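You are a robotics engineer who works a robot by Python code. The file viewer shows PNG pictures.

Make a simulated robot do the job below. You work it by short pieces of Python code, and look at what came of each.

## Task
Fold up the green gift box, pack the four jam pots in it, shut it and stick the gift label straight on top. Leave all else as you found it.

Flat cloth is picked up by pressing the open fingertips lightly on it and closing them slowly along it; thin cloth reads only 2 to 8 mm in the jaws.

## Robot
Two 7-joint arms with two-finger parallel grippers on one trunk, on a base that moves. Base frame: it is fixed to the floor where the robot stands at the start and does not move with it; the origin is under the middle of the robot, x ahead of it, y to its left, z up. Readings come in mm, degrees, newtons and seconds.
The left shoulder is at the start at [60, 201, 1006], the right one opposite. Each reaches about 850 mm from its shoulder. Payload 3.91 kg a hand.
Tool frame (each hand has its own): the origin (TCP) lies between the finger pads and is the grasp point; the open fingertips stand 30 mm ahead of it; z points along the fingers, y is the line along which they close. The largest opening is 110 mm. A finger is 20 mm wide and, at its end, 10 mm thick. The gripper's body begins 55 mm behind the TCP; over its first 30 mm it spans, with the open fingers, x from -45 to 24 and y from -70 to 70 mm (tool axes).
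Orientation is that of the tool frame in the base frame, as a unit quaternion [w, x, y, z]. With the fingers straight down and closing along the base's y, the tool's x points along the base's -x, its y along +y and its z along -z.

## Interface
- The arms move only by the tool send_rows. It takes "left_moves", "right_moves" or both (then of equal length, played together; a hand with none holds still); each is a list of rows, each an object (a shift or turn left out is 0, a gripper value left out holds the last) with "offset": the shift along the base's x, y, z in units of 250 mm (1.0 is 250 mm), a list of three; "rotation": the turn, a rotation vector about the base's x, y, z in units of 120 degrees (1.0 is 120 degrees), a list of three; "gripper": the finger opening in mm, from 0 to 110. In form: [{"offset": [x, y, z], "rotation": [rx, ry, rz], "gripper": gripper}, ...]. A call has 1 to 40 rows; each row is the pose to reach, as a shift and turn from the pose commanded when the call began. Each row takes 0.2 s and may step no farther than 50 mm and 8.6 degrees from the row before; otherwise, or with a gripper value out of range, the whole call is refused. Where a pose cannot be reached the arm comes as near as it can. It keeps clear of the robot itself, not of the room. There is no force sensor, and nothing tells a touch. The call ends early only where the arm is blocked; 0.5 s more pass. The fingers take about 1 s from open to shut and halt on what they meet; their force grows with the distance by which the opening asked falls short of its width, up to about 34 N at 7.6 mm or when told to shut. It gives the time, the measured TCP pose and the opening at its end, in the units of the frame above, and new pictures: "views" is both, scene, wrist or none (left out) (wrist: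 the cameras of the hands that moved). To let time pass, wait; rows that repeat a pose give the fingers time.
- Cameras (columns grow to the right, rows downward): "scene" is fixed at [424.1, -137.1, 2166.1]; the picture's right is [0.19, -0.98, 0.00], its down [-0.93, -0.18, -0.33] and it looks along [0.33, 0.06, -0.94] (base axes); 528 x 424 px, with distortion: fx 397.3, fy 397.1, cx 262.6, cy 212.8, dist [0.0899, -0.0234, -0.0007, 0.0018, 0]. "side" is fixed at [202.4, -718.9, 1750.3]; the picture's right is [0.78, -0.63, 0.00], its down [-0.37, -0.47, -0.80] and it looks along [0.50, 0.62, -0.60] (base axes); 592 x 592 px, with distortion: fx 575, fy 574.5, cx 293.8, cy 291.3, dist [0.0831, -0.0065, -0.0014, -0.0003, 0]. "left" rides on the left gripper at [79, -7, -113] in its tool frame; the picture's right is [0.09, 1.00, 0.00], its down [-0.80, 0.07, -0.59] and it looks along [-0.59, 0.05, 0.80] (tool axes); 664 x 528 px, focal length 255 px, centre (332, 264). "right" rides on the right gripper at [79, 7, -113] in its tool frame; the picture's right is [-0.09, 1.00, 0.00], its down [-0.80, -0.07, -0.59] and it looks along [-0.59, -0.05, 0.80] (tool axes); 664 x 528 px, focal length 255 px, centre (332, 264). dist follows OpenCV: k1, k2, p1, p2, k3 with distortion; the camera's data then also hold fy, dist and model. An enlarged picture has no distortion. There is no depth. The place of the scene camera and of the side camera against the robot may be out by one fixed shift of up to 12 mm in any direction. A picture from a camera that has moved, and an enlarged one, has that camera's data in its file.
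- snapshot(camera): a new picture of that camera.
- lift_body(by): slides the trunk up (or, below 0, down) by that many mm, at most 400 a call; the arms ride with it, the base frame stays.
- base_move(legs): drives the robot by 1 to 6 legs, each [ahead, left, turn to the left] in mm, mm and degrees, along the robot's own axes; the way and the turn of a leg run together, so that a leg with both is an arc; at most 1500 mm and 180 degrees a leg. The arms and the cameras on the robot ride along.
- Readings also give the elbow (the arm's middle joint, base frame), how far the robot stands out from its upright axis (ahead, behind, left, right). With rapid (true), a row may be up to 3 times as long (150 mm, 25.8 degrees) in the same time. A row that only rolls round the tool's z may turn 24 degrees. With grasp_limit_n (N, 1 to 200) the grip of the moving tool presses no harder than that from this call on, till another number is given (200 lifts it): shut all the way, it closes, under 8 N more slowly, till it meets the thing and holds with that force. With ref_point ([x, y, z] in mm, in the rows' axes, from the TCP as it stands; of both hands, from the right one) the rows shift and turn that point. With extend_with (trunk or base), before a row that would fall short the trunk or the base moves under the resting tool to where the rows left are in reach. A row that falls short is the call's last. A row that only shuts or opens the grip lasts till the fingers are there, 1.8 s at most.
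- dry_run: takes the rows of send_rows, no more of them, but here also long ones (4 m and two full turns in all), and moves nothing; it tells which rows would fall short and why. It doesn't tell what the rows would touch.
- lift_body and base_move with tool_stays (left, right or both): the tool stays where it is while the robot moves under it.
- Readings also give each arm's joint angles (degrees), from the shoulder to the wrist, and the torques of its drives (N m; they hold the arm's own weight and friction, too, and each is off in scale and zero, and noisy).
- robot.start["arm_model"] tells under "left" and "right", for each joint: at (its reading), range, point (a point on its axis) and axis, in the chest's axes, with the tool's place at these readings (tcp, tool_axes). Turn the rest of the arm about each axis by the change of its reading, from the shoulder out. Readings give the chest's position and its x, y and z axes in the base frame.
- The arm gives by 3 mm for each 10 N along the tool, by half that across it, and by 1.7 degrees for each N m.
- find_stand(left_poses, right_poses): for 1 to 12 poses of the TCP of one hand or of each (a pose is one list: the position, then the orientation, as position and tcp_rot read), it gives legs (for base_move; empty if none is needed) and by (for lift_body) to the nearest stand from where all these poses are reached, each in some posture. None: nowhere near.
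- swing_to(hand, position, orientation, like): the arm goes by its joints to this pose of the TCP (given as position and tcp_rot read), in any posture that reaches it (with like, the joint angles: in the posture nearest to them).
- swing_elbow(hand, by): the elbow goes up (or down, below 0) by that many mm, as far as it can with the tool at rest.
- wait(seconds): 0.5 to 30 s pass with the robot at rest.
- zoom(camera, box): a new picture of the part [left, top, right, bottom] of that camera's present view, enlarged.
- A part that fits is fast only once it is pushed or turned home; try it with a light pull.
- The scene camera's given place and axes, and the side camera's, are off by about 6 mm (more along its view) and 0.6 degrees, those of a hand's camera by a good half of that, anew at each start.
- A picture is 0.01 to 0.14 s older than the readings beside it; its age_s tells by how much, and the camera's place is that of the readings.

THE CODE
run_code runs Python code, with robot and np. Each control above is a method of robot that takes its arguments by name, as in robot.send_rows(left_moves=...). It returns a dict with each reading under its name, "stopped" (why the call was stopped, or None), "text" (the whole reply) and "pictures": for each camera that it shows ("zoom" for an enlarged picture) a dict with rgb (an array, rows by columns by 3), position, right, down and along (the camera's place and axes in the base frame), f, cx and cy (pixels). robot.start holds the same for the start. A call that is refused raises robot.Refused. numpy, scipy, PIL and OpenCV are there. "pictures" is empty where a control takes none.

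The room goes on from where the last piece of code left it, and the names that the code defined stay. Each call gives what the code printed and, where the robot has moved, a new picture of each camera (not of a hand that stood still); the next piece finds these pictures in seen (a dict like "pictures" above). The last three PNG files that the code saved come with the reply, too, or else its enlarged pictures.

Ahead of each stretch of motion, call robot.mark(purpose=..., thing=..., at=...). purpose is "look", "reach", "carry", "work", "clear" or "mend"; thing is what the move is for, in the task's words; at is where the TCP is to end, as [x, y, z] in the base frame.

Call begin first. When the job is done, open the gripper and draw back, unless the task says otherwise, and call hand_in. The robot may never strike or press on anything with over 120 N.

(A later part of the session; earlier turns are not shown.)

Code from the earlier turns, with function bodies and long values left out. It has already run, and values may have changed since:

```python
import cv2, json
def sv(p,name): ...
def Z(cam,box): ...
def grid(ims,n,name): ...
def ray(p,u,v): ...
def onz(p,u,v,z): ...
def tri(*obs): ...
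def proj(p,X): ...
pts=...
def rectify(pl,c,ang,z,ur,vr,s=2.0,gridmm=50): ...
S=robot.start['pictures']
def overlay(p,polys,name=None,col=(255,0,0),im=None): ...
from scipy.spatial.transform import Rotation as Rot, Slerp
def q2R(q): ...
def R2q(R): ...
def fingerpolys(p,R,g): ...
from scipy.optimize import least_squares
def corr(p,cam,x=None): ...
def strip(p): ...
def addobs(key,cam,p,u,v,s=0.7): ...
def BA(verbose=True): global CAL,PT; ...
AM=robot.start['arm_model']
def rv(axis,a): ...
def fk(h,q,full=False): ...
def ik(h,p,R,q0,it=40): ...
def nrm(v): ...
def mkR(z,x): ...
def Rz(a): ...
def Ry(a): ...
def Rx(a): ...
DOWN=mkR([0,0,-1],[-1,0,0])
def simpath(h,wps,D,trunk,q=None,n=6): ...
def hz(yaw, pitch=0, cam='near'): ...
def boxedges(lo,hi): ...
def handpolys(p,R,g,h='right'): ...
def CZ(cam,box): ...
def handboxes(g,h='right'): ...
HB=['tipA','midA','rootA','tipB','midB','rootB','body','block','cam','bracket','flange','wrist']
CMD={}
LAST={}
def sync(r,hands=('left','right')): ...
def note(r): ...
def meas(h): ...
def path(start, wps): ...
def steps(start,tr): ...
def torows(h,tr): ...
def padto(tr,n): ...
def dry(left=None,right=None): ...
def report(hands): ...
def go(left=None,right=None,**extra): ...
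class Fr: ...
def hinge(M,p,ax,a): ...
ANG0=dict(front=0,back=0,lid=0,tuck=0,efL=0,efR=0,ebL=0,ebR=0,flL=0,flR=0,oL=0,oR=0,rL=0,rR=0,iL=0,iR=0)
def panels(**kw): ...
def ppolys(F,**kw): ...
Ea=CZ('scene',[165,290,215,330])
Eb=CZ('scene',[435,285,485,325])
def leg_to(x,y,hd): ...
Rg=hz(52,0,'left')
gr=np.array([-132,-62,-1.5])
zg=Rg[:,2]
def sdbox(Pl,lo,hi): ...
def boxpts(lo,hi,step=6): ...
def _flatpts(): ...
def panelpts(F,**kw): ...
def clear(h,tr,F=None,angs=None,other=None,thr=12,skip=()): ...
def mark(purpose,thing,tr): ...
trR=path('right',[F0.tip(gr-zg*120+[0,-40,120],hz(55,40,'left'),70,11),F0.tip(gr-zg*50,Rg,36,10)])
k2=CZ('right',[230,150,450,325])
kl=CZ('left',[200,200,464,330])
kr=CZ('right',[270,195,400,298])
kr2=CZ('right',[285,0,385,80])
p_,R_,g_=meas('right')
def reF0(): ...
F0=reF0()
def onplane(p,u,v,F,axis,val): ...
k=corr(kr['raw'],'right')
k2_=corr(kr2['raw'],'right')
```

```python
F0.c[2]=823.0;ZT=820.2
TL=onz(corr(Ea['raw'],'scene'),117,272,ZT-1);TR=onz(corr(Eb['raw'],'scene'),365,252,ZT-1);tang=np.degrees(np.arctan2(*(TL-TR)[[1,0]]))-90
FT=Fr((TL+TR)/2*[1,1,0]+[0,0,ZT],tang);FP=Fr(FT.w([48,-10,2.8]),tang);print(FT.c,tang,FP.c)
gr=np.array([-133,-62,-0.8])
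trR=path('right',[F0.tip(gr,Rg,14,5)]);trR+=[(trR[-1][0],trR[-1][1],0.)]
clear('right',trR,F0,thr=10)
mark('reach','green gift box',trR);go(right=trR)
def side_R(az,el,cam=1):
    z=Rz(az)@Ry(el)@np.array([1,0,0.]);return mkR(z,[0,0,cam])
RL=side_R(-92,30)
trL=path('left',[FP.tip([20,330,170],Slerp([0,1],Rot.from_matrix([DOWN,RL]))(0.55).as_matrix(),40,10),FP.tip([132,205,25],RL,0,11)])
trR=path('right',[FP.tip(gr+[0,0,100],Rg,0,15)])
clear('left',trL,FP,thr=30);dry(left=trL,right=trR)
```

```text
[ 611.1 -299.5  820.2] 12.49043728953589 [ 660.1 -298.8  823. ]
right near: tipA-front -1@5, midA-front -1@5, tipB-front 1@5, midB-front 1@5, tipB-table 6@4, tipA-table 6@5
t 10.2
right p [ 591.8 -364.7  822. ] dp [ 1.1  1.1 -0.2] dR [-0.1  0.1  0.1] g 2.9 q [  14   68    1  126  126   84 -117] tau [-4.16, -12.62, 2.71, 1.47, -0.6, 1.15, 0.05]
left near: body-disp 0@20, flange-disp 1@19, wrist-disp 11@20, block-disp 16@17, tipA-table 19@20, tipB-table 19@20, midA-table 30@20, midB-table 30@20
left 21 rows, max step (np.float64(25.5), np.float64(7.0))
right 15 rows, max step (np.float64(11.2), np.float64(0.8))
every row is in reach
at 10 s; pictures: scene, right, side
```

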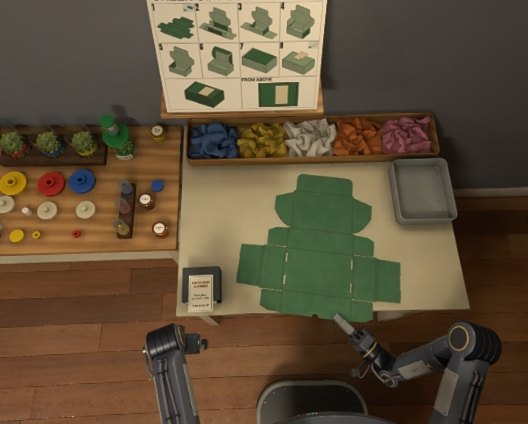

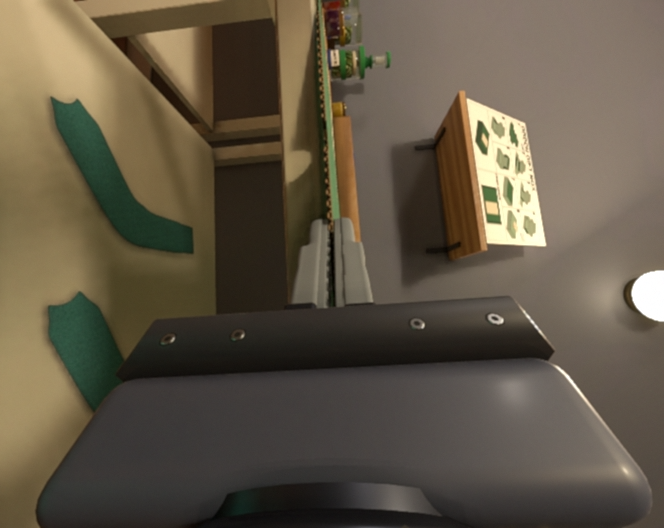

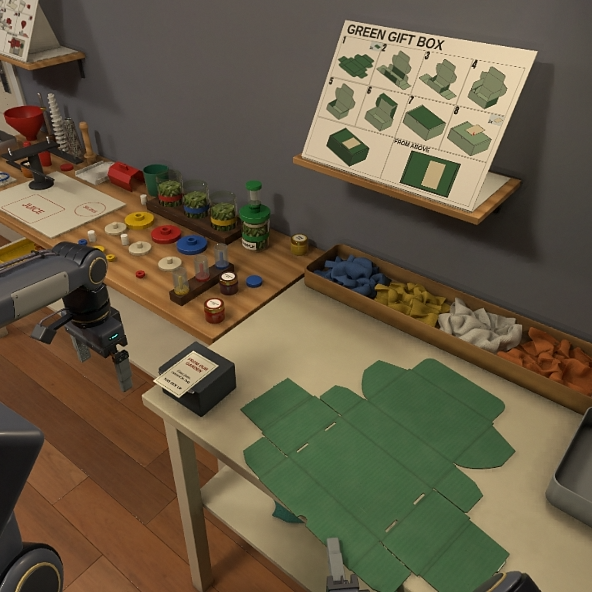

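```python
FP=Fr(FT.w([48,-35,2.8]),tang)
RL=side_R(-98,30)
trL=path('left',[FP.tip([40,340,190],Slerp([0,1],Rot.from_matrix([DOWN,RL]))(0.55).as_matrix(),45,10),FP.tip([135,215,50],RL,0,10)])
pg,Rgw,_=CMD['right'];tg=FP.tip(gr+[6,0,100],Rg,0,11)
trR=path('right',[(pg+(tg[0]-pg)*[0.15,0.15,0.3],Slerp([0,1],Rot.from_matrix([Rgw,tg[1]]))(0.15).as_matrix(),0,4),tg])
clear('left',trL,FP,thr=30);print(steps('left',trL))
mark('carry','green gift box',trR);go(left=trL,right=trR)
W=CZ('scene',[235,170,435,350]);W2=CZ('side',[230,350,520,592])
grid([W['rgb'],W2['rgb']],2,'a.png')
```

```text
left near: body-disp 24@19, flange-disp 25@19
(np.float64(27.1), np.float64(6.6))
t 13.2
left p [ 612.3   43.7 1039. ] dp [-136.5  101.9  151. ] dR [ 27.  -19.8 -37.4] g 51.1 q [ 16  47   0  34   3 115  26] tau [-8.51, -11.72, 0.29, -5.85, 0.42, 0.17, 0.09]
right p [ 562.8 -404.7  890.1] dp [ 20.8  33.6 -32.1] dR [-0.  -0.  -3.8] g 2.9 q [  17   51   -3  137  116   81 -110] tau [-3.73, -11.32, 2.49, 0.95, -0.54, 1.46, -0.04]
at 13 s; pictures: scene, right, left, side, a.png
```

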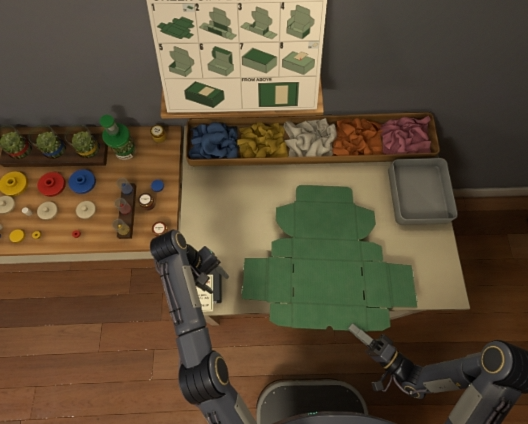

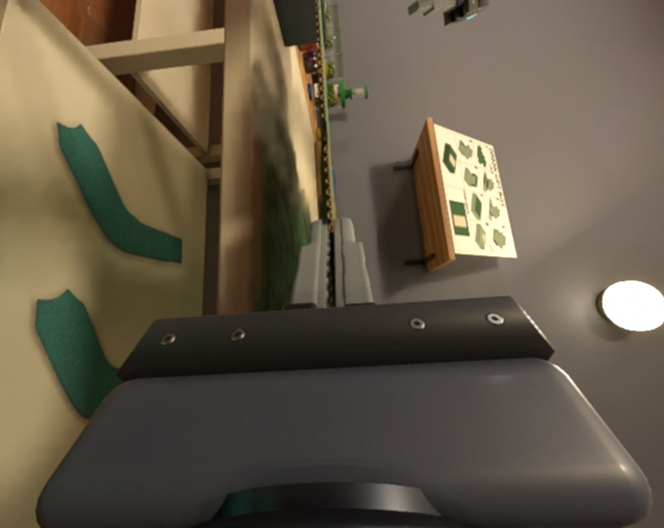

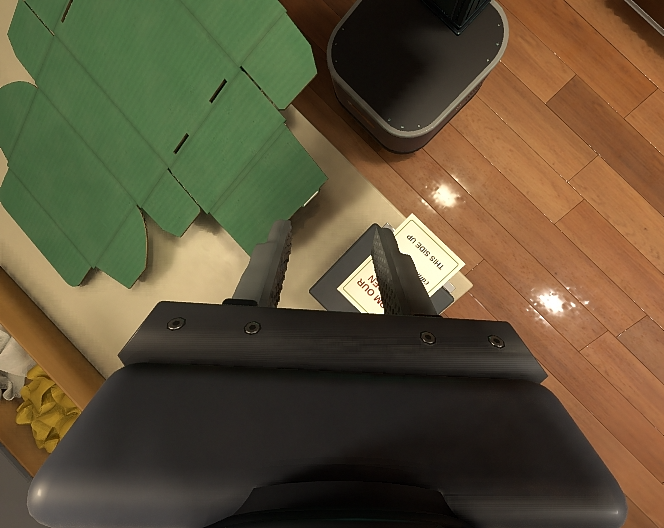

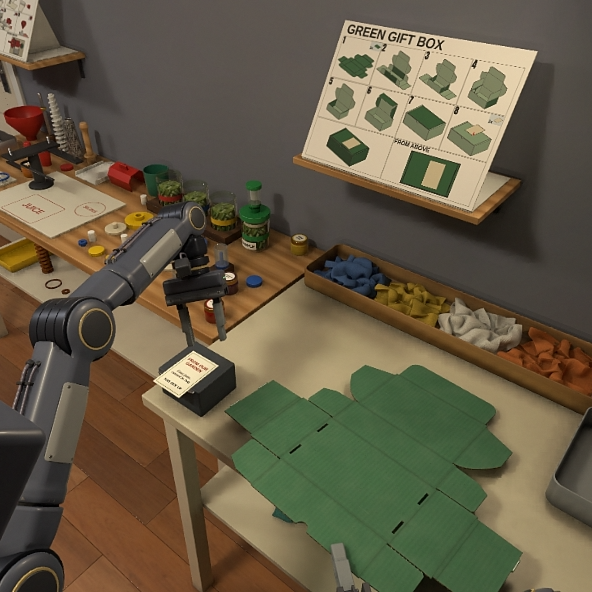

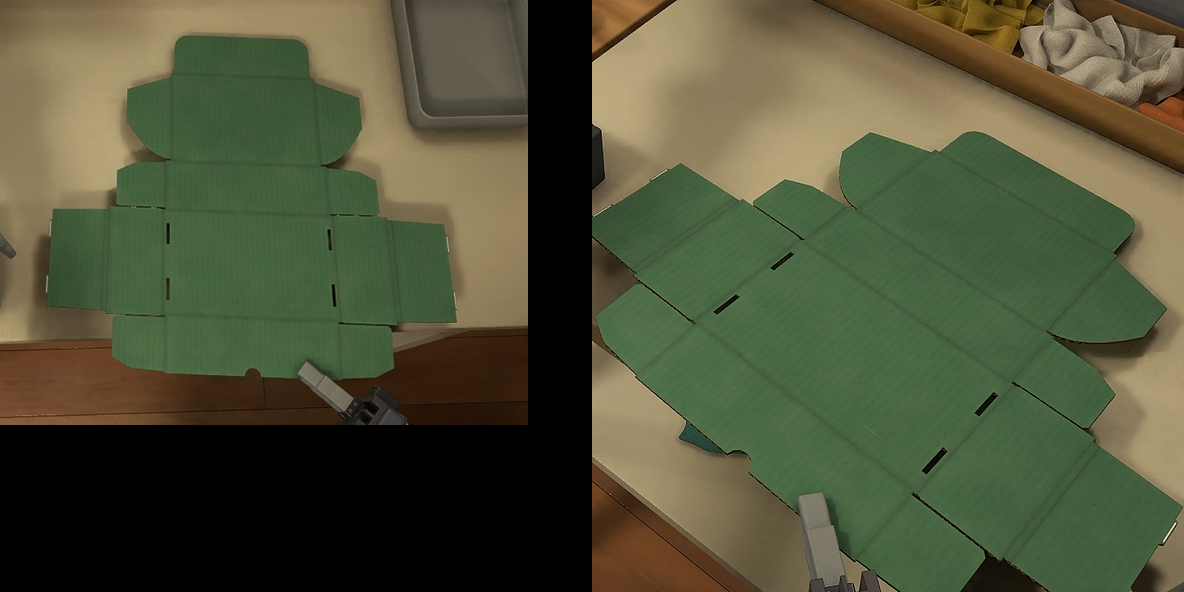

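```python
for h,t in(('left',trL),('right',trR)):
    d=[np.linalg.norm(meas(h)[0]-x[0]) for x in t];print(h,np.argmin(d),min(d))
CMD['right']=trR[int(np.argmin([np.linalg.norm(meas('right')[0]-x[0]) for x in trR]))]
p_,R_,g_=meas('left');CMD['left']=(p_,R_,51.)
def go(left=None,right=None,check=True,**extra):
    global RES
    n=max(len(t) for t in(left,right) if t);T_={h:padto(t,n) for h,t in(('left',left),('right',right)) if t}
    for h,t in T_.items():
        s=steps(h,t);assert s[0]<=50 and s[1]<=(24 if extra.pop('roll',False) else 8.6),(h,s)
    for i in range(0,n,40):
        rows={h+'_moves':torows(h,t[i:i+40]) for h,t in T_.items()}
        if check:
            d=robot.dry_run(**rows)
            if not d['text'].startswith('every row is in reach'): print(d['text']);raise RuntimeError('not in reach; chunk %d not run'%i)
        RES=r=robot.send_rows(**rows,**extra);note(r)
        for h,t in T_.items(): CMD[h]=t[i:i+40][-1]
        far=max(np.linalg.norm(meas(h)[0]-CMD[h][0]) for h in T_)
        if r['stopped'] or far>14:
            print('STOPPED',r['stopped']);print(r['text']);report(T_);raise RuntimeError('stopped')
    print('t',r['time_s']);report(T_);return r
for nm,a_,b_ in(('ebL',(117,169),(193,179)),('baseBL',(165,208),(211,239)),('lidcreaseL',(168,160),(263,208)),('flapL',(128,89),(277,132)),('lidFarL',(171,76),(344,150)),('LinB',(52,209),(89,163)),('baseFL',(164,316),(103,323)),('baseBR',(333,214),(421,382)),('lidFarR',(313,78),(524,254))):
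    X,e=tri((W,*a_),(W2,*b_));print(nm,FP.l(X),round(e,1))
```

```text
left 8 7.266105737780427
right 8 1.8576706761025668
ebL [182.3 192.6  43.3] 0.6
baseBL [121.5 127.6  52.9] 0.1
lidcreaseL [196.  117.5  39.3] 1.0
flapL [309.7 171.4  27. ] 0.9
lidFarL [332.5 103.6  23.2] 2.0
LinB [125.4 285.3  51.7] 0.6
baseFL [-28.5 137.9  70. ] 0.3
baseBR [ 105.1 -105.3   54.8] 1.4
lidFarR [ 322.1 -108.5   22. ] 0.2
at 13 s; pictures: none, as the robot has not moved
```

```python
def FrR(c,R):
    f=Fr(c,0);f.R=np.array(R);f.ang=np.degrees(np.arctan2(R[1,0],R[0,0]));return f
def H(p,R):
    M=np.eye(4);M[:3,:3]=R;M[:3,3]=p;return M
def HF(F): return H(F.c,F.R)
def unH(M,g): return (M[:3,3].copy(),M[:3,:3].copy(),g)
I4=np.eye(4);ZH=-1.4   # hinge taken at mid thickness
def Mfront(a): return hinge(I4,(-74,0,ZH),(0,1,0),a)
def Mback(a): return hinge(I4,(74,0,ZH),(0,-1,0),a)
def Mlid(b,l=0): return hinge(Mback(b),(149,0,ZH),(0,-1,0),l)
GR=np.linalg.inv(HF(F0))@H(np.array([591.8,-364.7,821.6]),F0.R@Rg)   # right tool in the flat blank
print(GR[:3,3])
def chestpose(p,R):
    Cx=np.array(LAST['chest axes']).T;return Cx.T@(p-np.array(LAST['chest position'])),Cx.T@R
def simtr(h,tr,q=None,every=4,show=True):
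    q=np.array(LAST[h+'_joint angles']) if q is None else q;rg=AM[h]['rg']
    for i,(p,R,g) in enumerate(tr):
        q,e,er=ik(h,*chestpose(p,R),q,16)
        if show and (i%every==0 or i==len(tr)-1 or e+er>3): print(' ',h,i,np.round(q).astype(int),'err %.0f'%(e+er))
    return q
def GLmk(u,v,yaw,cam):
    Rl=mkR(Rz(-90+yaw)@np.array([1,0,0.]),[cam,0,0]);return H(np.array([u,v,ZH])-Rl[:,2]*30,Rl)
for cam,u,v,yaw in((1,180,86,0),(-1,214,91,0)):
  for yw,du,h in((12,0,150),):
    FA=Fr(FP.w([du,0,h]),tang+yw);GL=GLmk(u,v,yaw,cam);print('cam',cam,yw)
    g0=unH(HF(FA)@GL,30)
    tl=path('left',[(g0[0]-g0[1][:,2]*100,g0[1],30,20),(g0[0],g0[1],30,4)])+[unH(HF(FA)@Mlid(a)@GL,3) for a in range(0,136,9)]
    simtr('left',tl);clear('left',tl[20:],FA,lambda i:dict(back=max(0,(i-4)*9)),skip=('lid','flL'))
tr_=path('right',[unH(HF(FA)@GR,3)+(8,)])+[unH(HF(FA)@Mfront(a)@GR,3) for a in range(0,136,9)]
simtr('right',tr_);clear('right',tr_[8:],FA,lambda i:dict(back=90,front=i*9),skip=('front',))
```

```text
[-150.3  -84.6   -1.4]
cam 1 12
  left 0 [ 16  50   1  30   4 114  29] err 17
  left 1 [ 16  53   2  25   4 114  33] err 35
  left 2 [ 17  58   4  16   5 114  39] err 65
  left 3 [ 16  68   6   3   7 114  48] err 110
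  left 4 [ 17  74   9   3   9 114  57] err 135
  left 5 [ 17  78  13   3  11 114  70] err 158
  left 6 [ 17  81  17   3  14 114  84] err 173
  left 7 [ 17  83  22   3  18 114  98] err 177
  left 8 [ 18  84  27   3  21 114 113] err 169
  left 9 [ 18  85  32   3  23 114 126] err 152
  left 10 [ 22  82  36   3  24 114 135] err 98
  left 11 [ 28  77  40   8  23 114 141] err 44
  left 12 [ 33  72  41  24  25 111 145] err 0
  left 16 [ 37  66  35  46  37  87 157] err 0
  left 20 [ 31  65  28  50  46  80 158] err 0
  left 24 [ 23  65  23  53  53  73 155] err 0
  left 28 [ 23  57  27  61  52  70 122] err 0
  left 32 [29 47 35 76 52 63 85] err 0
  left 36 [39 41 45 93 53 56 44] err 0
  left 39 [ 47  43  53 104  52  50  11] err 0
left near: block-ebL 5@14
cam -1 12
  left 0 [ 16  48   1  34   4 114  26] err 1
  left 4 [ 21  47   8  38  11 106  21] err 0
  left 8 [30 50 18 44 21 95 10] err 0
  left 12 [36 58 28 44 30 88 -4] err 0
  left 16 [ 35  68  36  38  34  86 -12] err 0
  left 20 [ 30  74  39  32  34  84 -12] err 0
  left 24 [ 24  75  40  37  34  74 -14] err 0
  left 28 [ 28  64  47  49  31  68 -44] err 0
  left 32 [ 38  54  59  71  29  57 -78] err 0
  left 36 [  53   52   75   94   25   44 -113] err 0
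  left 39 [  62   61   85  108   11   34 -134] err 0
left near: cam-iL 3@19
  right 0 [  18   49   -3  137  113   79 -108] err 0
  right 4 [ 23  34  -3 134  93  74 -87] err 0
  right 8 [ 26  27  -2 130  83  74 -76] err 0
  right 12 [ 14  10  -2 122  63  59 -11] err 0
  right 16 [ 3 17 -2 99 37 70 48] err 0
  right 20 [-1 37 -3 71 30 96 86] err 0
  right 23 [  2  55   3  49  30 114 112] err 5
right near: cam-flR -12@14, bracket-flR -10@15, body-ebR -3@15, cam-lid -2@14, flange-flR 3@15, midA-efR 10@9, midB-efR 10@11, body-flR 12@14
at 13 s; pictures: none, as the robot has not moved
```

```python
def worldpose(h,q):
    t,R=fk(h,q);Cx=np.array(LAST['chest axes']).T;return np.array(LAST['chest position'])+Cx@t,Cx@R
def jpath(h,tgt,n,qguess=None,lift=0,start=None,q0=None,gprof=None):
    # a way that is straight in the joints, given as tool poses
    st=CMD[h] if start is None else start
    q0=np.array(LAST[h+'_joint angles']) if q0 is None else q0
    q1,e,er=ik(h,*chestpose(tgt[0],tgt[1]),q0 if qguess is None else qguess,80);print('q1',np.round(q1),round(e+er,1))
    pa,Ra=worldpose(h,q0);pb,Rb=worldpose(h,q1);out=[]
    for s in np.linspace(0,1,n+1)[1:]:
        s=0.55*s+0.45*s*s*(3-2*s);p,R=worldpose(h,q0+(q1-q0)*s)
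        dr=(1-s)*Rot.from_matrix(st[1]@Ra.T).as_rotvec()+s*Rot.from_matrix(tgt[1]@Rb.T).as_rotvec()
        out.append((p+(1-s)*(st[0]-pa)+s*(tgt[0]-pb)+[0,0,lift*np.sin(np.pi*s)],Rot.from_rotvec(dr).as_matrix()@R,st[2]+(tgt[2]-st[2])*s))
    return out
FA=Fr(FP.w([0,0,120]),tang+6);GL=GLmk(183,88,0,1)
g0=unH(HF(FA)@GL,40);pre=(g0[0]-g0[1][:,2]*100,g0[1],40.)
trL=jpath('left',pre,22,[31,65,28,50,46,80,158])
trR=path('right',[unH(HF(FA)@Mfront(-6.5)@GR,0)+(10,)])
clear('left',trL,FA,thr=40);print(steps('left',trL));dry(left=trL,right=trR)
print([FP.l(t[0]).round() for t in trL[::3]])
```

```text
q1 [ 24.  78.  20.  24.  49.  95. 164.] 0.0
left near: wrist-disp -2@21, flange-disp 9@21, tipA-iL 22@8, tipA-ebL 24@16, tipA-flL 30@21, block-disp 32@21, tipB-flL 32@21, body-disp 33@21, midA-iL 36@9
(np.float64(13.5), np.float64(8.4))
left 22 rows, max step (np.float64(13.5), np.float64(8.4))
right 10 rows, max step (np.float64(8.3), np.float64(1.5))
every row is in reach
[array([ 32., 364., 211.]), array([ 50., 342., 193.]), array([ 71., 315., 174.]), array([ 93., 287., 156.]), array([114., 263., 142.]), array([132., 247., 131.]), array([148., 238., 124.]), array([159., 236., 119.])]
at 13 s; pictures: scene, side
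```

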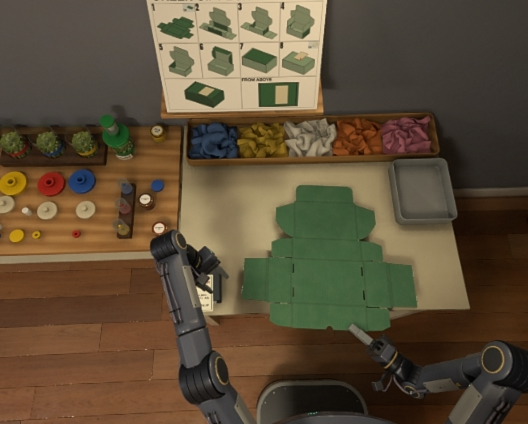

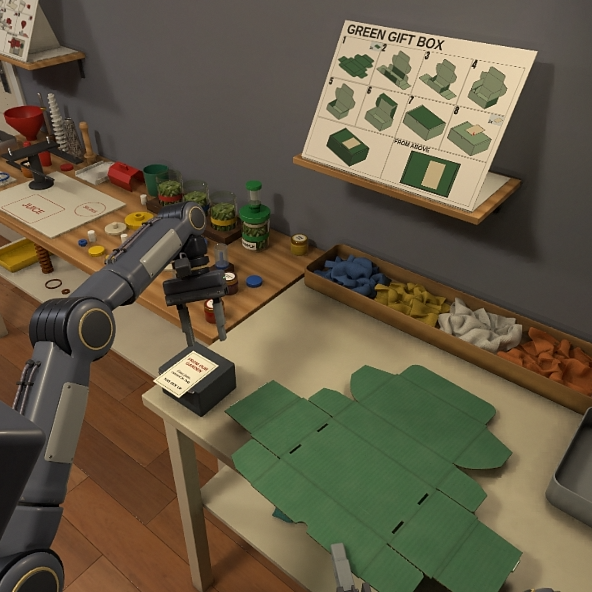

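```python
FA=Fr(FP.w([-5,0,155]),tang+10)
g0=unH(HF(FA)@GL,40);pre=(g0[0]-g0[1][:,2]*100,g0[1],40.)
trL=jpath('left',pre,22,[31,65,28,50,46,80,158],lift=30)
trR=path('right',[unH(HF(FA)@Mfront(-6.5)@GR,0)+(12,)])
clear('left',trL,FA,thr=35)
mark('reach','green gift box',trL);go(left=trL,right=trR)
W=CZ('scene',[235,170,445,370]);W2=CZ('side',[200,310,520,592]);k=corr(robot.snapshot(camera='left')['pictures']['left'],'left')
pp=ppolys(FA,front=-6.5)
grid([overlay(W,pp),overlay(W2,pp),overlay(k,pp)],2,'a.png')
```

```text
q1 [ 28.  65.  18.  44.  53.  88. 159.] 0.0
left near: body-disp 23@21, tipA-iL 29@8, tipA-flL 30@21, tipA-ebL 30@16, tipB-flL 32@21, wrist-disp 33@21
t 18.0
left p [747.8 -53.5 976.7] dp [ 1.5 -0.6  0.1] dR [ 0.3 -0.  -0.4] g 40.2 q [ 24  64   7  44  62  91 157] tau [-9.15, -12.76, 1.91, -5.02, 0.96, 0.18, -0.01]
right p [ 553.7 -460.6  967.7] dp [-0.9 -0.8 -0.3] dR [ 0.1  0.1 -0.3] g 2.9 q [ 21  31  -9 133  87  82 -88] tau [-3.13, -10.42, 2.0, -0.86, 0.09, 1.55, -0.08]
at 18 s; pictures: scene, right, left, side, a.png
```

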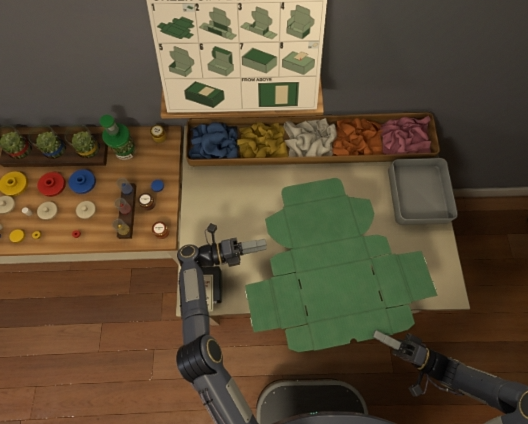

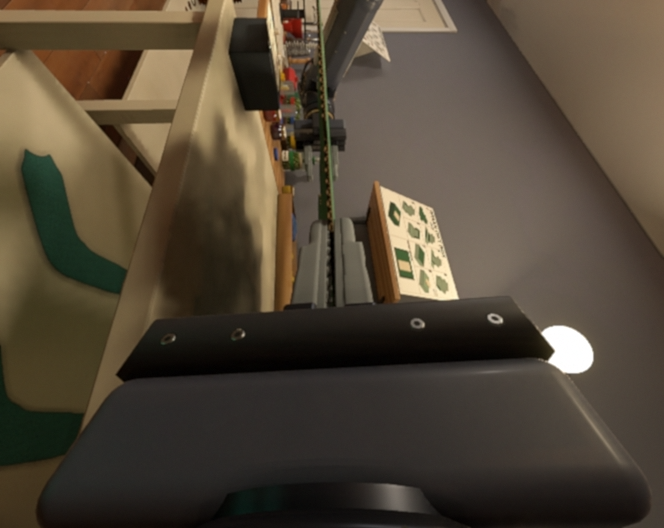

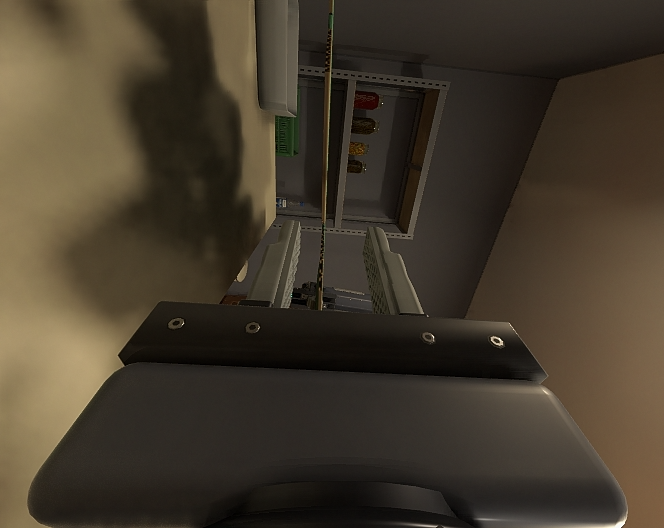

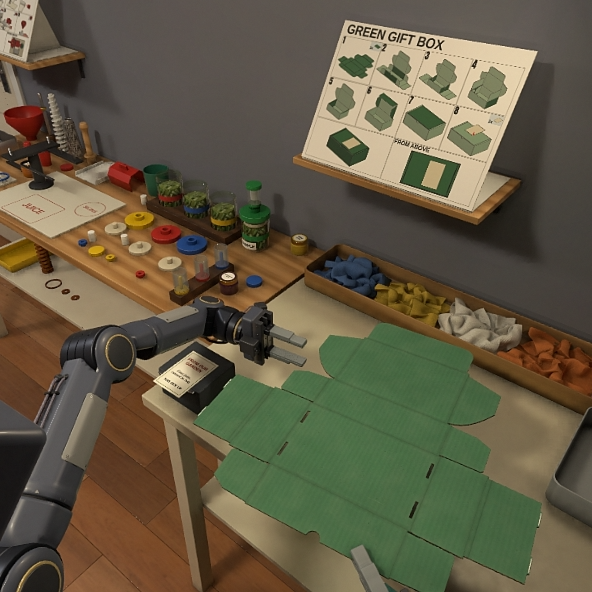

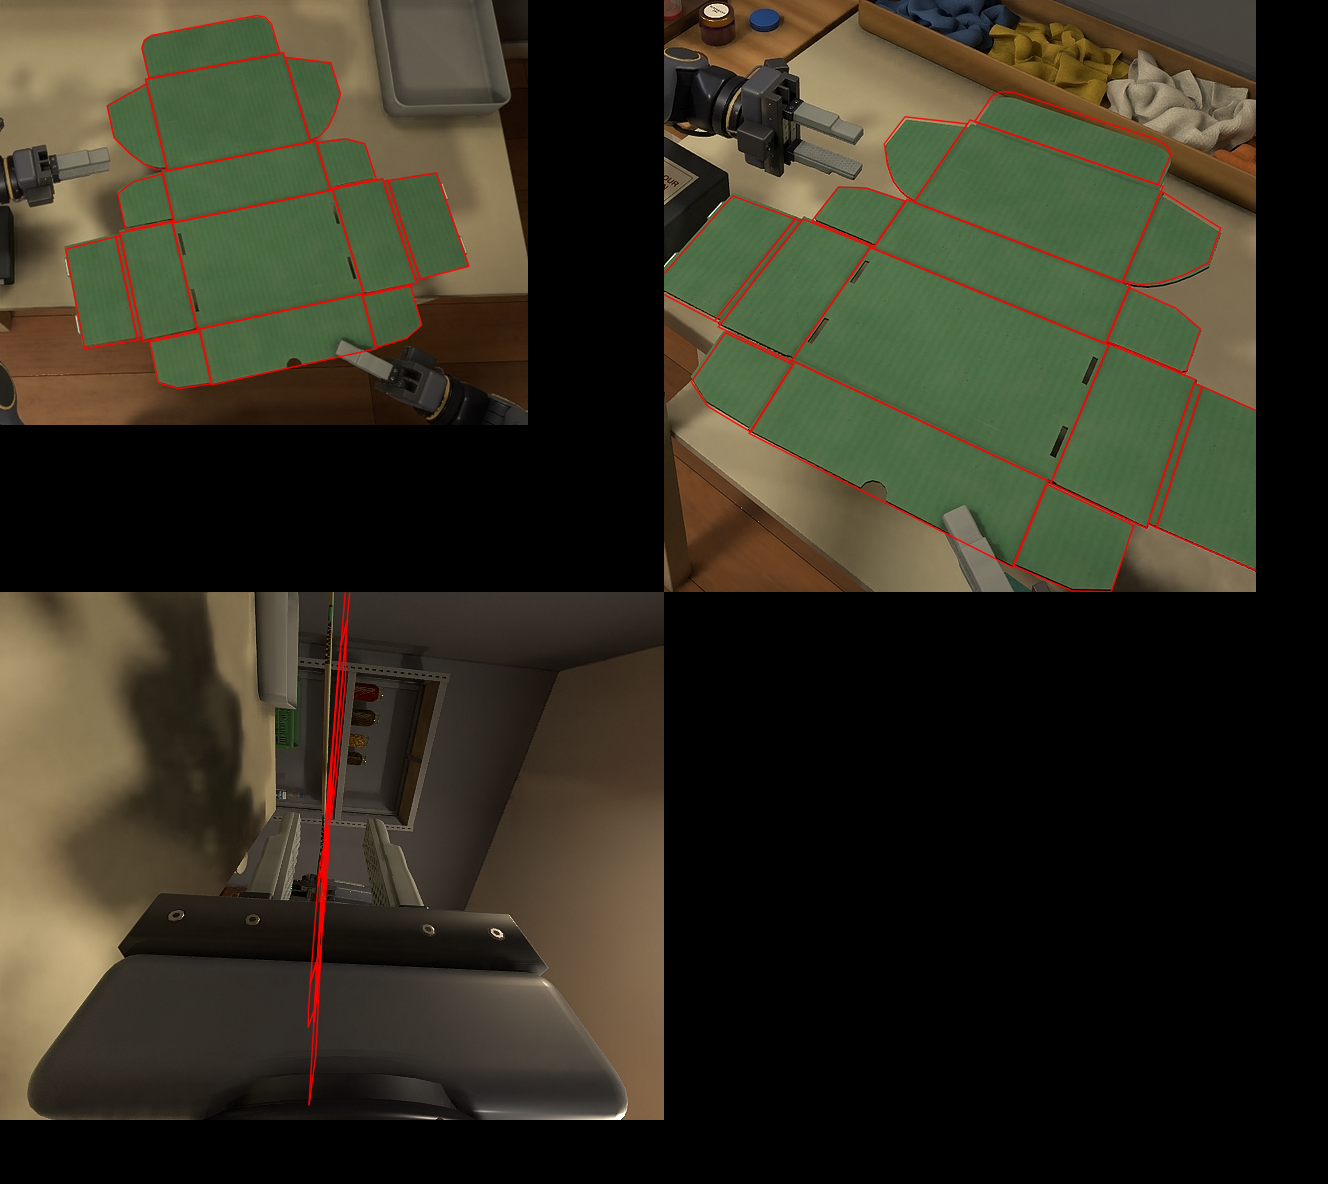

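```python
gp=unH(HF(FA)@GL,14);gp=(gp[0]+[-1,0.5,-1],gp[1],14.)
trL=path('left',[gp+(6,)]);trL+=[(trL[-1][0],trL[-1][1],0.)]
mark('reach','green gift box',trL);go(left=trL)
W=CZ('scene',[235,180,345,268]);W2=CZ('side',[270,310,400,440])
pp=ppolys(FA,front=-6.5)+fingerpolys(*meas('left'))
grid([overlay(W,pp),overlay(W2,pp)],2,'a.png')
```

```text
t 20.3
left p [ 786.4 -146.6  974.7] dp [ 2.8 -1.8 -0.9] dR [ 0.1 -0.1 -0.6] g 2.8 q [ 16  66   9  48  63  81 155] tau [-9.61, -12.81, 2.33, -4.93, 0.86, 0.3, -0.01]
at 20 s; pictures: scene, left, side, a.png
```

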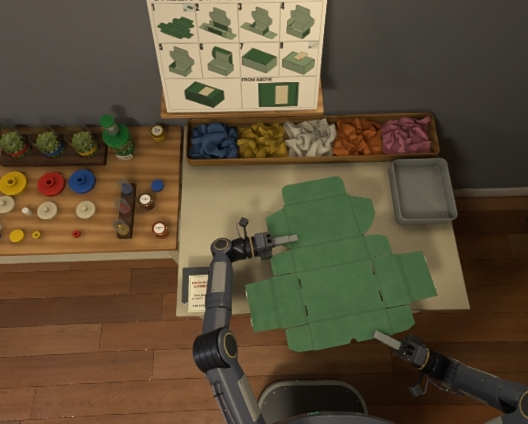

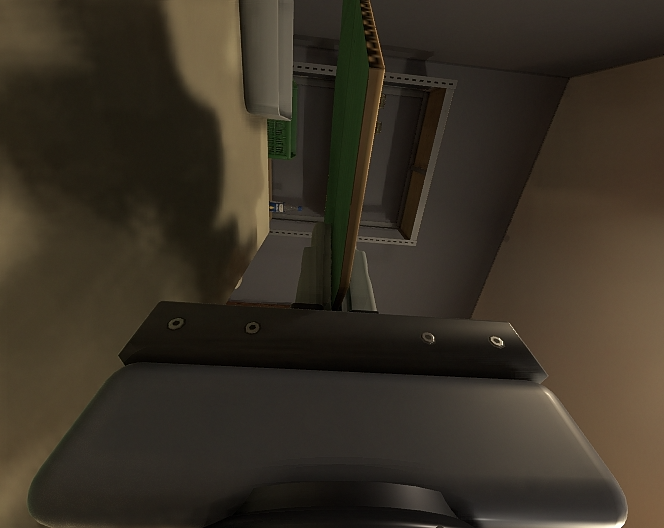

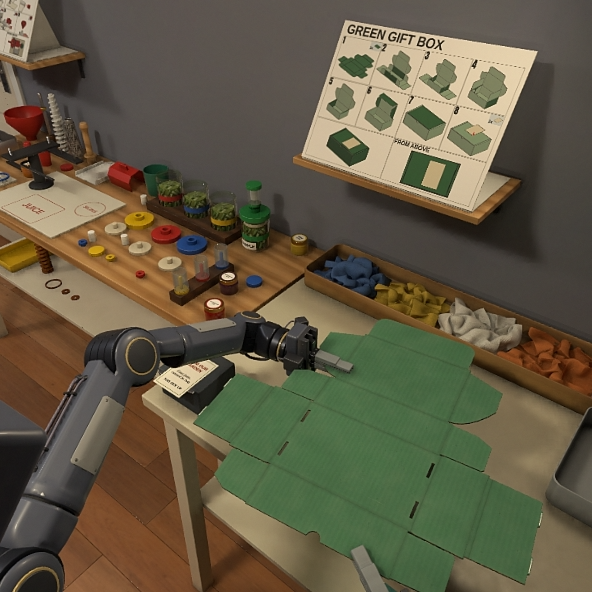

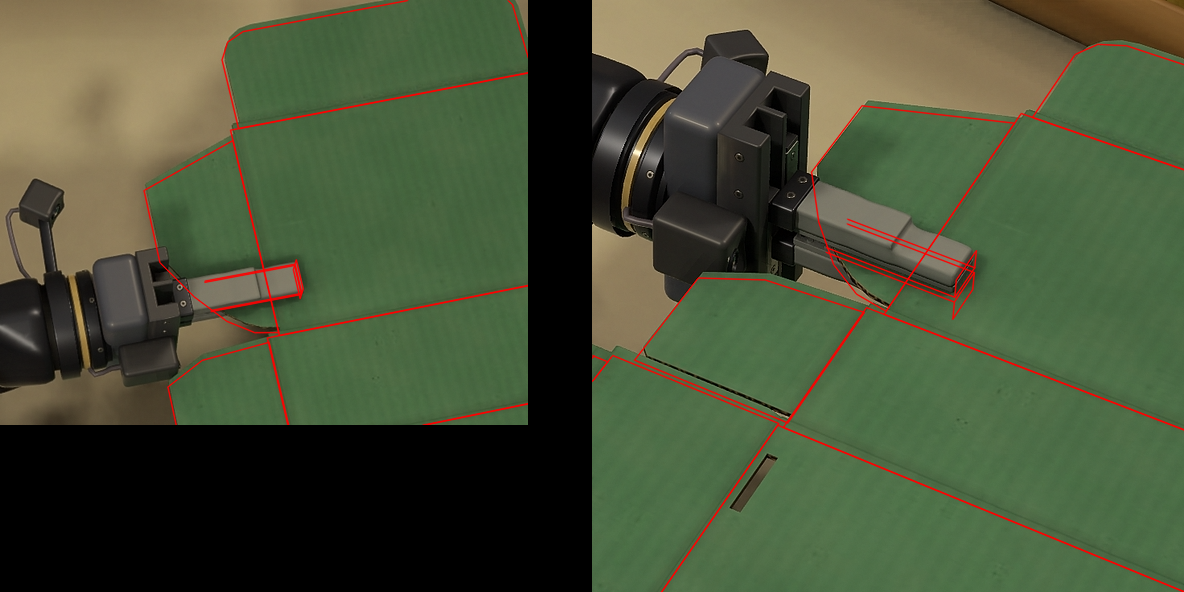

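```python
def resync(h):
    p,R,g=meas(h);CMD[h]=(p,R,CMD[h][2])
def ease(a,b,n,k=0.5):
    s=np.linspace(0,1,n+1)[1:];return a+(b-a)*((1-k)*s+k*s*s*(3-2*s))
resync('left')
FA.c=FA.c+FA.R@[1,0,0]
GLm=np.linalg.inv(HF(FA))@H(*meas('left')[:2]);print(GLm[:3,3])
angs=list(ease(0,115,18))+list(ease(115,90,4))
trL=[unH(HF(FA)@Mlid(a)@GLm,0.) for a in angs];trL+=[trL[-1][:2]+(70.,)]
trR=path('right',[unH(HF(FA)@H(np.array([-1.,0,0]),np.eye(3))@Mfront(-5)@GR,0)+(8,)])
mark('work','green gift box',trL);go(left=trL,right=trR)
W=CZ('scene',[235,215,445,385]);W2=CZ('side',[190,270,540,592])
pp=ppolys(FA,front=-5,back=90)
grid([overlay(W,pp),overlay(W2,pp)],2,'a.png')
```

```text
[183.2 116.1  -3.3]
t 26.2
left p [ 685.5 -186.8 1087.5] dp [-1.8  0.8  1.7] dR [ 0.1  0.  -0.1] g 69.8 q [21 38 20 82 63 70 62] tau [-7.35, -9.66, 3.31, -4.91, 0.82, 0.44, 0.04]
right p [ 554.1 -459.8  970.2] dp [-0.3  0.   0.2] dR [0.1 0.1 0.1] g 2.9 q [ 20  30  -9 134  87  80 -86] tau [-2.95, -10.25, 1.79, -0.85, 0.31, 1.37, 0.02]
at 26 s; pictures: scene, left, side, a.png
```

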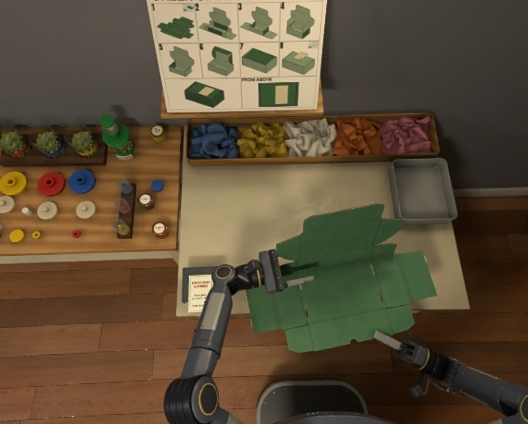

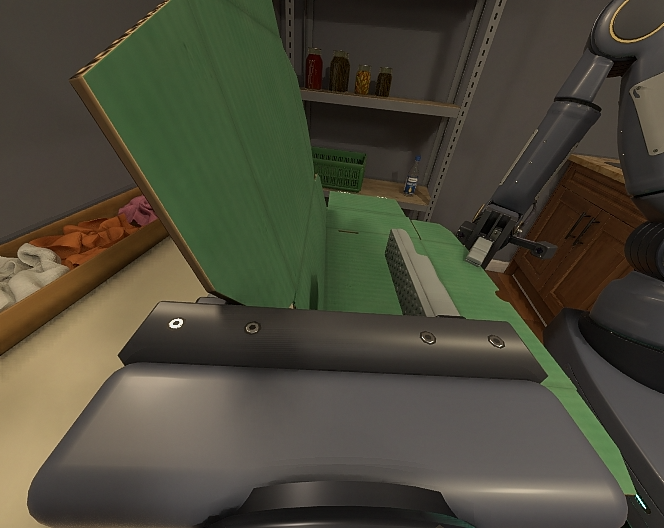

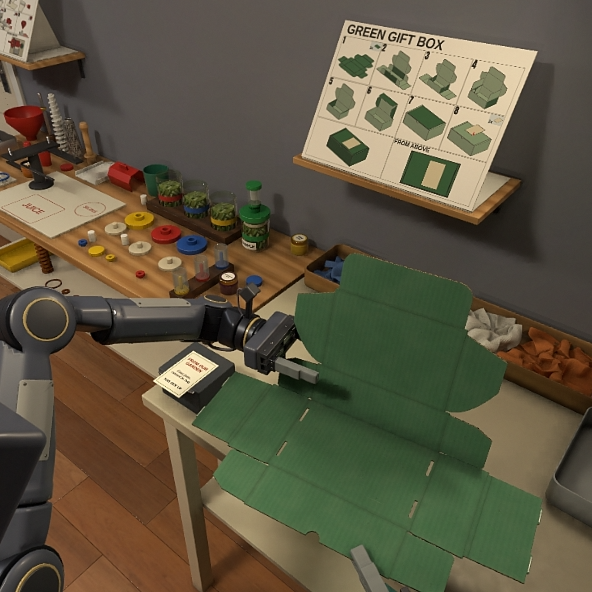

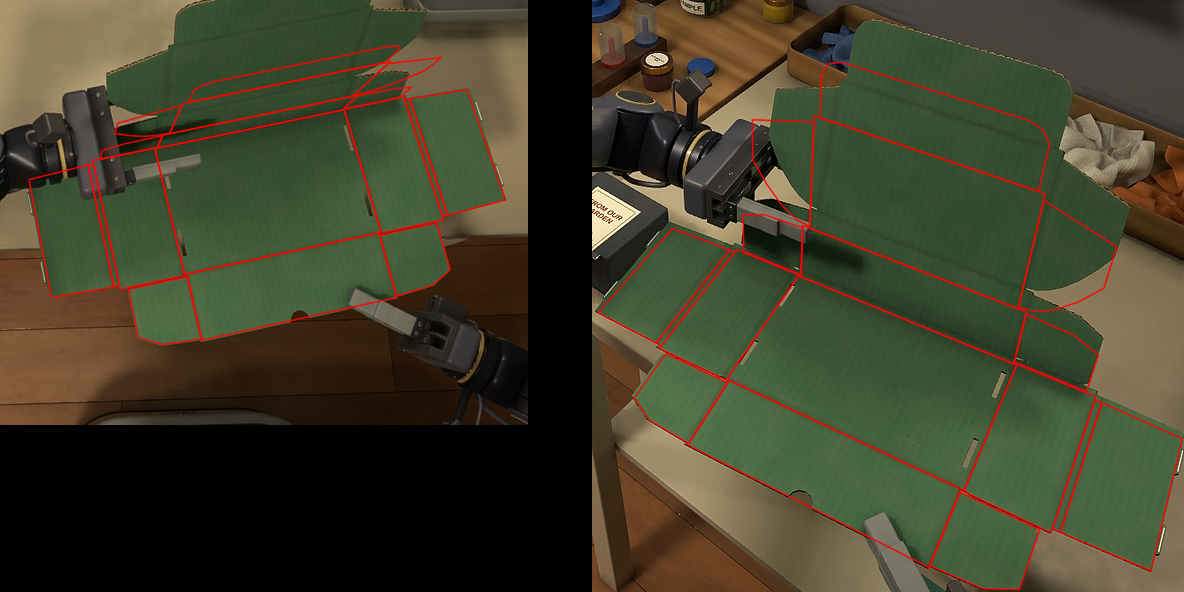

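```python
from scipy.ndimage import map_coordinates, gaussian_filter
TH=2.8;ZH=-1.4
_ear=[(77,114.5),(77,181),(80,184),(130.5,184),(143,159),(146,114.5)]
OUT={'floor':([(-74,-117.5),(74,-117.5),(74,117.5),(-74,117.5)],[]),
'front':([(-74,-115),(-74,115),(-147.5,115),(-147.5,12),(-147.5,-12),(-147.5,-115)],[2,4]),
'back':([(74,-115),(74,115),(149,115),(149,-115)],[]),
'lid':([(149,-107),(149,107),(292.5,107),(292.5,-107)],[]),
'tuck':([(292.5,-101.5),(292.5,101.5),(341,101.5),(355,95.5),(360.5,81),(360.5,-81),(355,-95.5),(341,-101.5)],[1,4,7])}
for s,n in((1,'L'),(-1,'R')):
    OUT['ef'+n]=([(-u,s*v) for u,v in _ear],[0,2,3,4]);OUT['eb'+n]=([(u,s*v) for u,v in _ear],[0,2,3,4])
    OUT['fl'+n]=([(u,s*v) for u,v in[(151,107),(154,122),(165,138),(185,155),(212,172),(262.5,172),(285,107)]],[3,4,5])
    OUT['o'+n]=([(-75,s*117.5),(75,s*117.5),(75,s*193),(-75,s*193)],[1,3])
    OUT['r'+n]=([(-71,s*193),(71,s*193),(71,s*199.5),(-71,s*199.5)],[])
    OUT['i'+n]=([(-71,s*199.5),(71,s*199.5),(68,s*271.5),(55,s*271.5),(22,s*271.5),(-22,s*271.5),(-55,s*271.5),(-68,s*271.5)],[1,2,4,6,7])
def PM(**kw):
    a={**ANG0,**kw};o={'floor':I4}
    o['front']=hinge(I4,(-74,0,ZH),(0,1,0),a['front']);o['back']=hinge(I4,(74,0,ZH),(0,-1,0),a['back'])
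    o['lid']=hinge(o['back'],(149,0,ZH),(0,-1,0),a['lid']);o['tuck']=hinge(o['lid'],(292.5,0,ZH),(0,-1,0),a['tuck'])
    for s,n in((1,'L'),(-1,'R')):
        ax=(s,0,0)
        o['ef'+n]=hinge(o['front'],(0,s*114.5,ZH),ax,a['ef'+n]);o['eb'+n]=hinge(o['back'],(0,s*114.5,ZH),ax,a['eb'+n]);o['fl'+n]=hinge(o['lid'],(0,s*107,ZH),ax,a['fl'+n])
        o['o'+n]=hinge(I4,(0,s*117.5,ZH),ax,a['o'+n]);o['r'+n]=hinge(o['o'+n],(0,s*193,ZH),ax,a['r'+n]);o['i'+n]=hinge(o['r'+n],(0,s*199.5,ZH),ax,a['i'+n])
    return o
def tf(M,P_): return np.asarray(P_,float)@M[:3,:3].T+M[:3,3]
def faces(p,F,a):
    out={}
    for n,M in PM(**a).items():
        Mw=HF(F)@M;q=np.array(OUT[n][0],float);top=(np.array(p['position'])-tf(Mw,np.append(q.mean(0),0)))@Mw[:3,2]>0
        out[n]=(Mw,0. if top else -TH,q)
    return out
def hidden(p,X,fc,own):
    o=np.array(p['position']);hid=np.zeros(len(X),bool)
    for n,(Mw,z,q) in fc.items():
        if n==own: continue
        Mi=np.linalg.inv(Mw);ol=tf(Mi,o);Xl=tf(Mi,X);den=Xl[:,2]-ol[2];t=(z-ol[2])/np.where(np.abs(den)<1e-9,1e-9,den);Y=ol+t[:,None]*(Xl-ol)
        c=(t>0)&((1-t)*np.linalg.norm(Xl-ol,axis=1)>2.5)
        for i in np.nonzero(c&~hid)[0]:
            if cv2.pointPolygonTest(q.astype(np.float32),(float(Y[i,0]),float(Y[i,1])),False)>0: hid[i]=True
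    return hid
def draw(p,F,a,col=(255,40,40),im=None):
    im=p['rgb'].copy() if im is None else im;fc=faces(p,F,a)
    for n,(Mw,z,q) in fc.items():
        for A_,B_ in zip(q,np.roll(q,-1,0)):
            m=max(2,int(np.linalg.norm(B_-A_)/3));X=tf(Mw,np.hstack([A_+np.linspace(0,1,m)[:,None]*(B_-A_),np.full((m,1),z)]))
            X=X[~hidden(p,X,fc,n)&((X-p['position'])@p['along']>10)]
            if len(X):
                for u,v in proj(p,X):
                    if -5<u<2000 and -5<v<2000: cv2.circle(im,(int(u*16),int(v*16)),8,col,-1,cv2.LINE_AA,4)
    return im
def handmask(p):
    m=np.zeros(p['rgb'].shape[:2],np.uint8)
    for h in('left','right'):
        pp_,R,g=meas(h)
        for nm,(lo,hi) in zip(HB,handboxes(g,h)):
            X=pp_+np.array([[x,y,z] for x in(lo[0],hi[0]) for y in(lo[1],hi[1]) for z in(lo[2],hi[2])])@R.T
            if ((X-p['position'])@p['along']<8).any(): continue
            cv2.fillConvexPoly(m,cv2.convexHull(np.clip(proj(p,X),-5000,5000).astype(np.int32)),1)
    return cv2.dilate(m,np.ones((7,7),np.uint8))
def fit(pics,F,a,free,pose='xyzrpw',rng=(14,8,5,3,3),asig=20,name='a.png',picks=()):
    a=dict(a);F=FrR(F.c,F.R);a0=dict(a);ip=['xyzrpw'.index(c) for c in pose];cinit=F.c.copy();Rinit=F.R.copy()
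    gm=[];hm=[]
    for p in pics:
        im=gaussian_filter(p['rgb'].astype(float),(0.7,0.7,0));gm.append((im[...,1]-im[...,0])/(im[...,1]+im[...,0]+6));hm.append(handmask(p))
    def unpack(x):
        d=np.zeros(6);d[ip]=x[:len(ip)];G_=FrR(cinit+Rinit@d[:3],Rinit@Rot.from_rotvec(np.radians(d[3:])).as_matrix())
        return G_,{**a0,**{k:v for k,v in zip(free,x[len(ip):])}}
    x=np.array([0.]*len(ip)+[a.get(k,0.) for k in free],float);x0=x.copy()
    for r_ in rng:
        F,a=unpack(x);M_=[]
        for p,g,hmk in zip(pics,gm,hm):
            fc=faces(p,F,a);h_,w_=g.shape
            for n,(Mw,z,q) in fc.items():
                cen=q.mean(0)
                for e in OUT[n][1]:
                    A_,B_=q[e],q[(e+1)%len(q)];L_=np.linalg.norm(B_-A_);m=max(2,int(L_/6));t=(B_-A_)/L_;no=np.array([t[1],-t[0]]);no*=np.sign(no@(A_-cen))
                    Q=np.hstack([A_+((np.arange(m)+.5)/m)[:,None]*(B_-A_),np.full((m,1),z)]);X=tf(Mw,Q);dep=(X-p['position'])@p['along']
                    if (dep<20).any(): continue
                    uv=proj(p,X);tt=proj(p,tf(Mw,Q+np.append(t,0)))-uv;oo=proj(p,tf(Mw,Q+np.append(no,0)))-uv
                    nn=np.stack([tt[:,1],-tt[:,0]],1);nn/=np.linalg.norm(nn,axis=1)[:,None]+1e-9;dd=(nn*oo).sum(1);nn*=np.sign(dd)[:,None];sc=p['f']/dep
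                    ok=~hidden(p,X,fc,n)&(np.abs(dd)>0.12*sc)
                    for i in np.nonzero(ok)[0]:
                        ss=np.arange(-r_*sc[i]-3,r_*sc[i]+3,0.5);xs=uv[i]+ss[:,None]*nn[i]
                        if not(3<uv[i,0]<w_-4 and 3<uv[i,1]<h_-4): continue
                        gv=map_coordinates(g,[xs[:,1],xs[:,0]],order=1,mode='nearest');c=np.nonzero((gv[:-1]>0.10)&(gv[1:]<=0.10))[0]
                        if not len(c): continue
                        j=c[np.argmin(np.abs(ss[c]))];y=xs[j]+0.5*nn[i]*(gv[j]-0.10)/(gv[j]-gv[j+1])
                        if not(0<y[0]<w_-1 and 0<y[1]<h_-1) or hmk[int(y[1]),int(y[0])]: continue
                        M_.append((id(p),n,Q[i],y,nn[i],sc[i]))
        groups={}
        for m in M_: groups.setdefault((m[0],m[1]),[]).append(m)
        pid={id(p):p for p in pics};GG=[(pid[k[0]],k[1],*[np.array([m[j] for m in v]) for j in(2,3,4,5)]) for k,v in groups.items()]
        def res(x):
            F,a=unpack(x);Ms=PM(**a);r=[((proj(p,tf(HF(F)@Ms[n],Q))-y)*nn).sum(1)/sc for p,n,Q,y,nn,sc in GG]
            for p,n,Q,u,v in picks:
                X=tf(HF(F)@Ms[n],[Q]);r.append((proj(p,X)[0]-[u,v])*((X[0]-p['position'])@p['along'])/p['f']*2)
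            return np.concatenate(r+[(x-x0)/np.array([10.]*len(ip)+[asig]*len(free))])
        x=least_squares(res,x,loss='soft_l1' if r_>4 else 'cauchy',f_scale=max(0.7,r_/5)).x
    F,a=unpack(x);r=res(x)[:len(M_)];cnt={}
    for m in M_: cnt[m[1]]=cnt.get(m[1],0)+1
    print('fit: n',len(M_),'med %.2f'%np.median(np.abs(r)),'c',F.c,'rpy',Rot.from_matrix(F.R).as_euler('xyz',degrees=True),{k:(round(float(a[k]),1),cnt.get(k,0)) for k in free})
    if name: grid([draw(p,F,a) for p in pics],2,name)
    return F,a
def around(cam,X,pad=10):
    p=corr(S[cam],cam) if cam in('scene','side') else corr(robot.snapshot(camera=cam)['pictures'][cam],cam)
    uv=proj(p,X);h,w=S[cam]['rgb'].shape[:2];lo=np.clip(uv.min(0)-pad,0,[w,h]);hi=np.clip(uv.max(0)+pad,0,[w,h])
    return CZ(cam,[int(lo[0]),int(lo[1]),int(np.ceil(hi[0])),int(np.ceil(hi[1]))])
def views(F,a,cams=('scene','side'),only=None):
    X=np.vstack([F.w(p) for n,p in panels(**a).items() if only is None or n in only]);return [around(c,X) for c in cams]
def CS(cam): return corr(robot.snapshot(camera=cam)['pictures'][cam],cam)
a1=dict(front=-5,back=70)
pics=views(FA,a1)+[CS('left')]
F1,a1=fit(pics,FA,a1,['front','back','lid','tuck','flL','flR','ebL','ebR','oL','oR'])
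print(FA.c,FA.ang)
```

```text
fit: n 664 med 0.53 c [ 661.  -323.   983.5] rpy [ 0.4 -3.2 22.8] {'front': (-2.4, 72), 'back': (70.7, 0), 'lid': (0.3, 0), 'tuck': (0.8, 84), 'flL': (0.3, 46), 'flR': (-0.0, 58), 'ebL': (-0.5, 18), 'ebR': (0.7, 45), 'oL': (0.8, 27), 'oR': (-0.3, 24)}
[ 661.5 -323.9  978. ] 22.49043728953589
at 26 s; pictures: a.png
```

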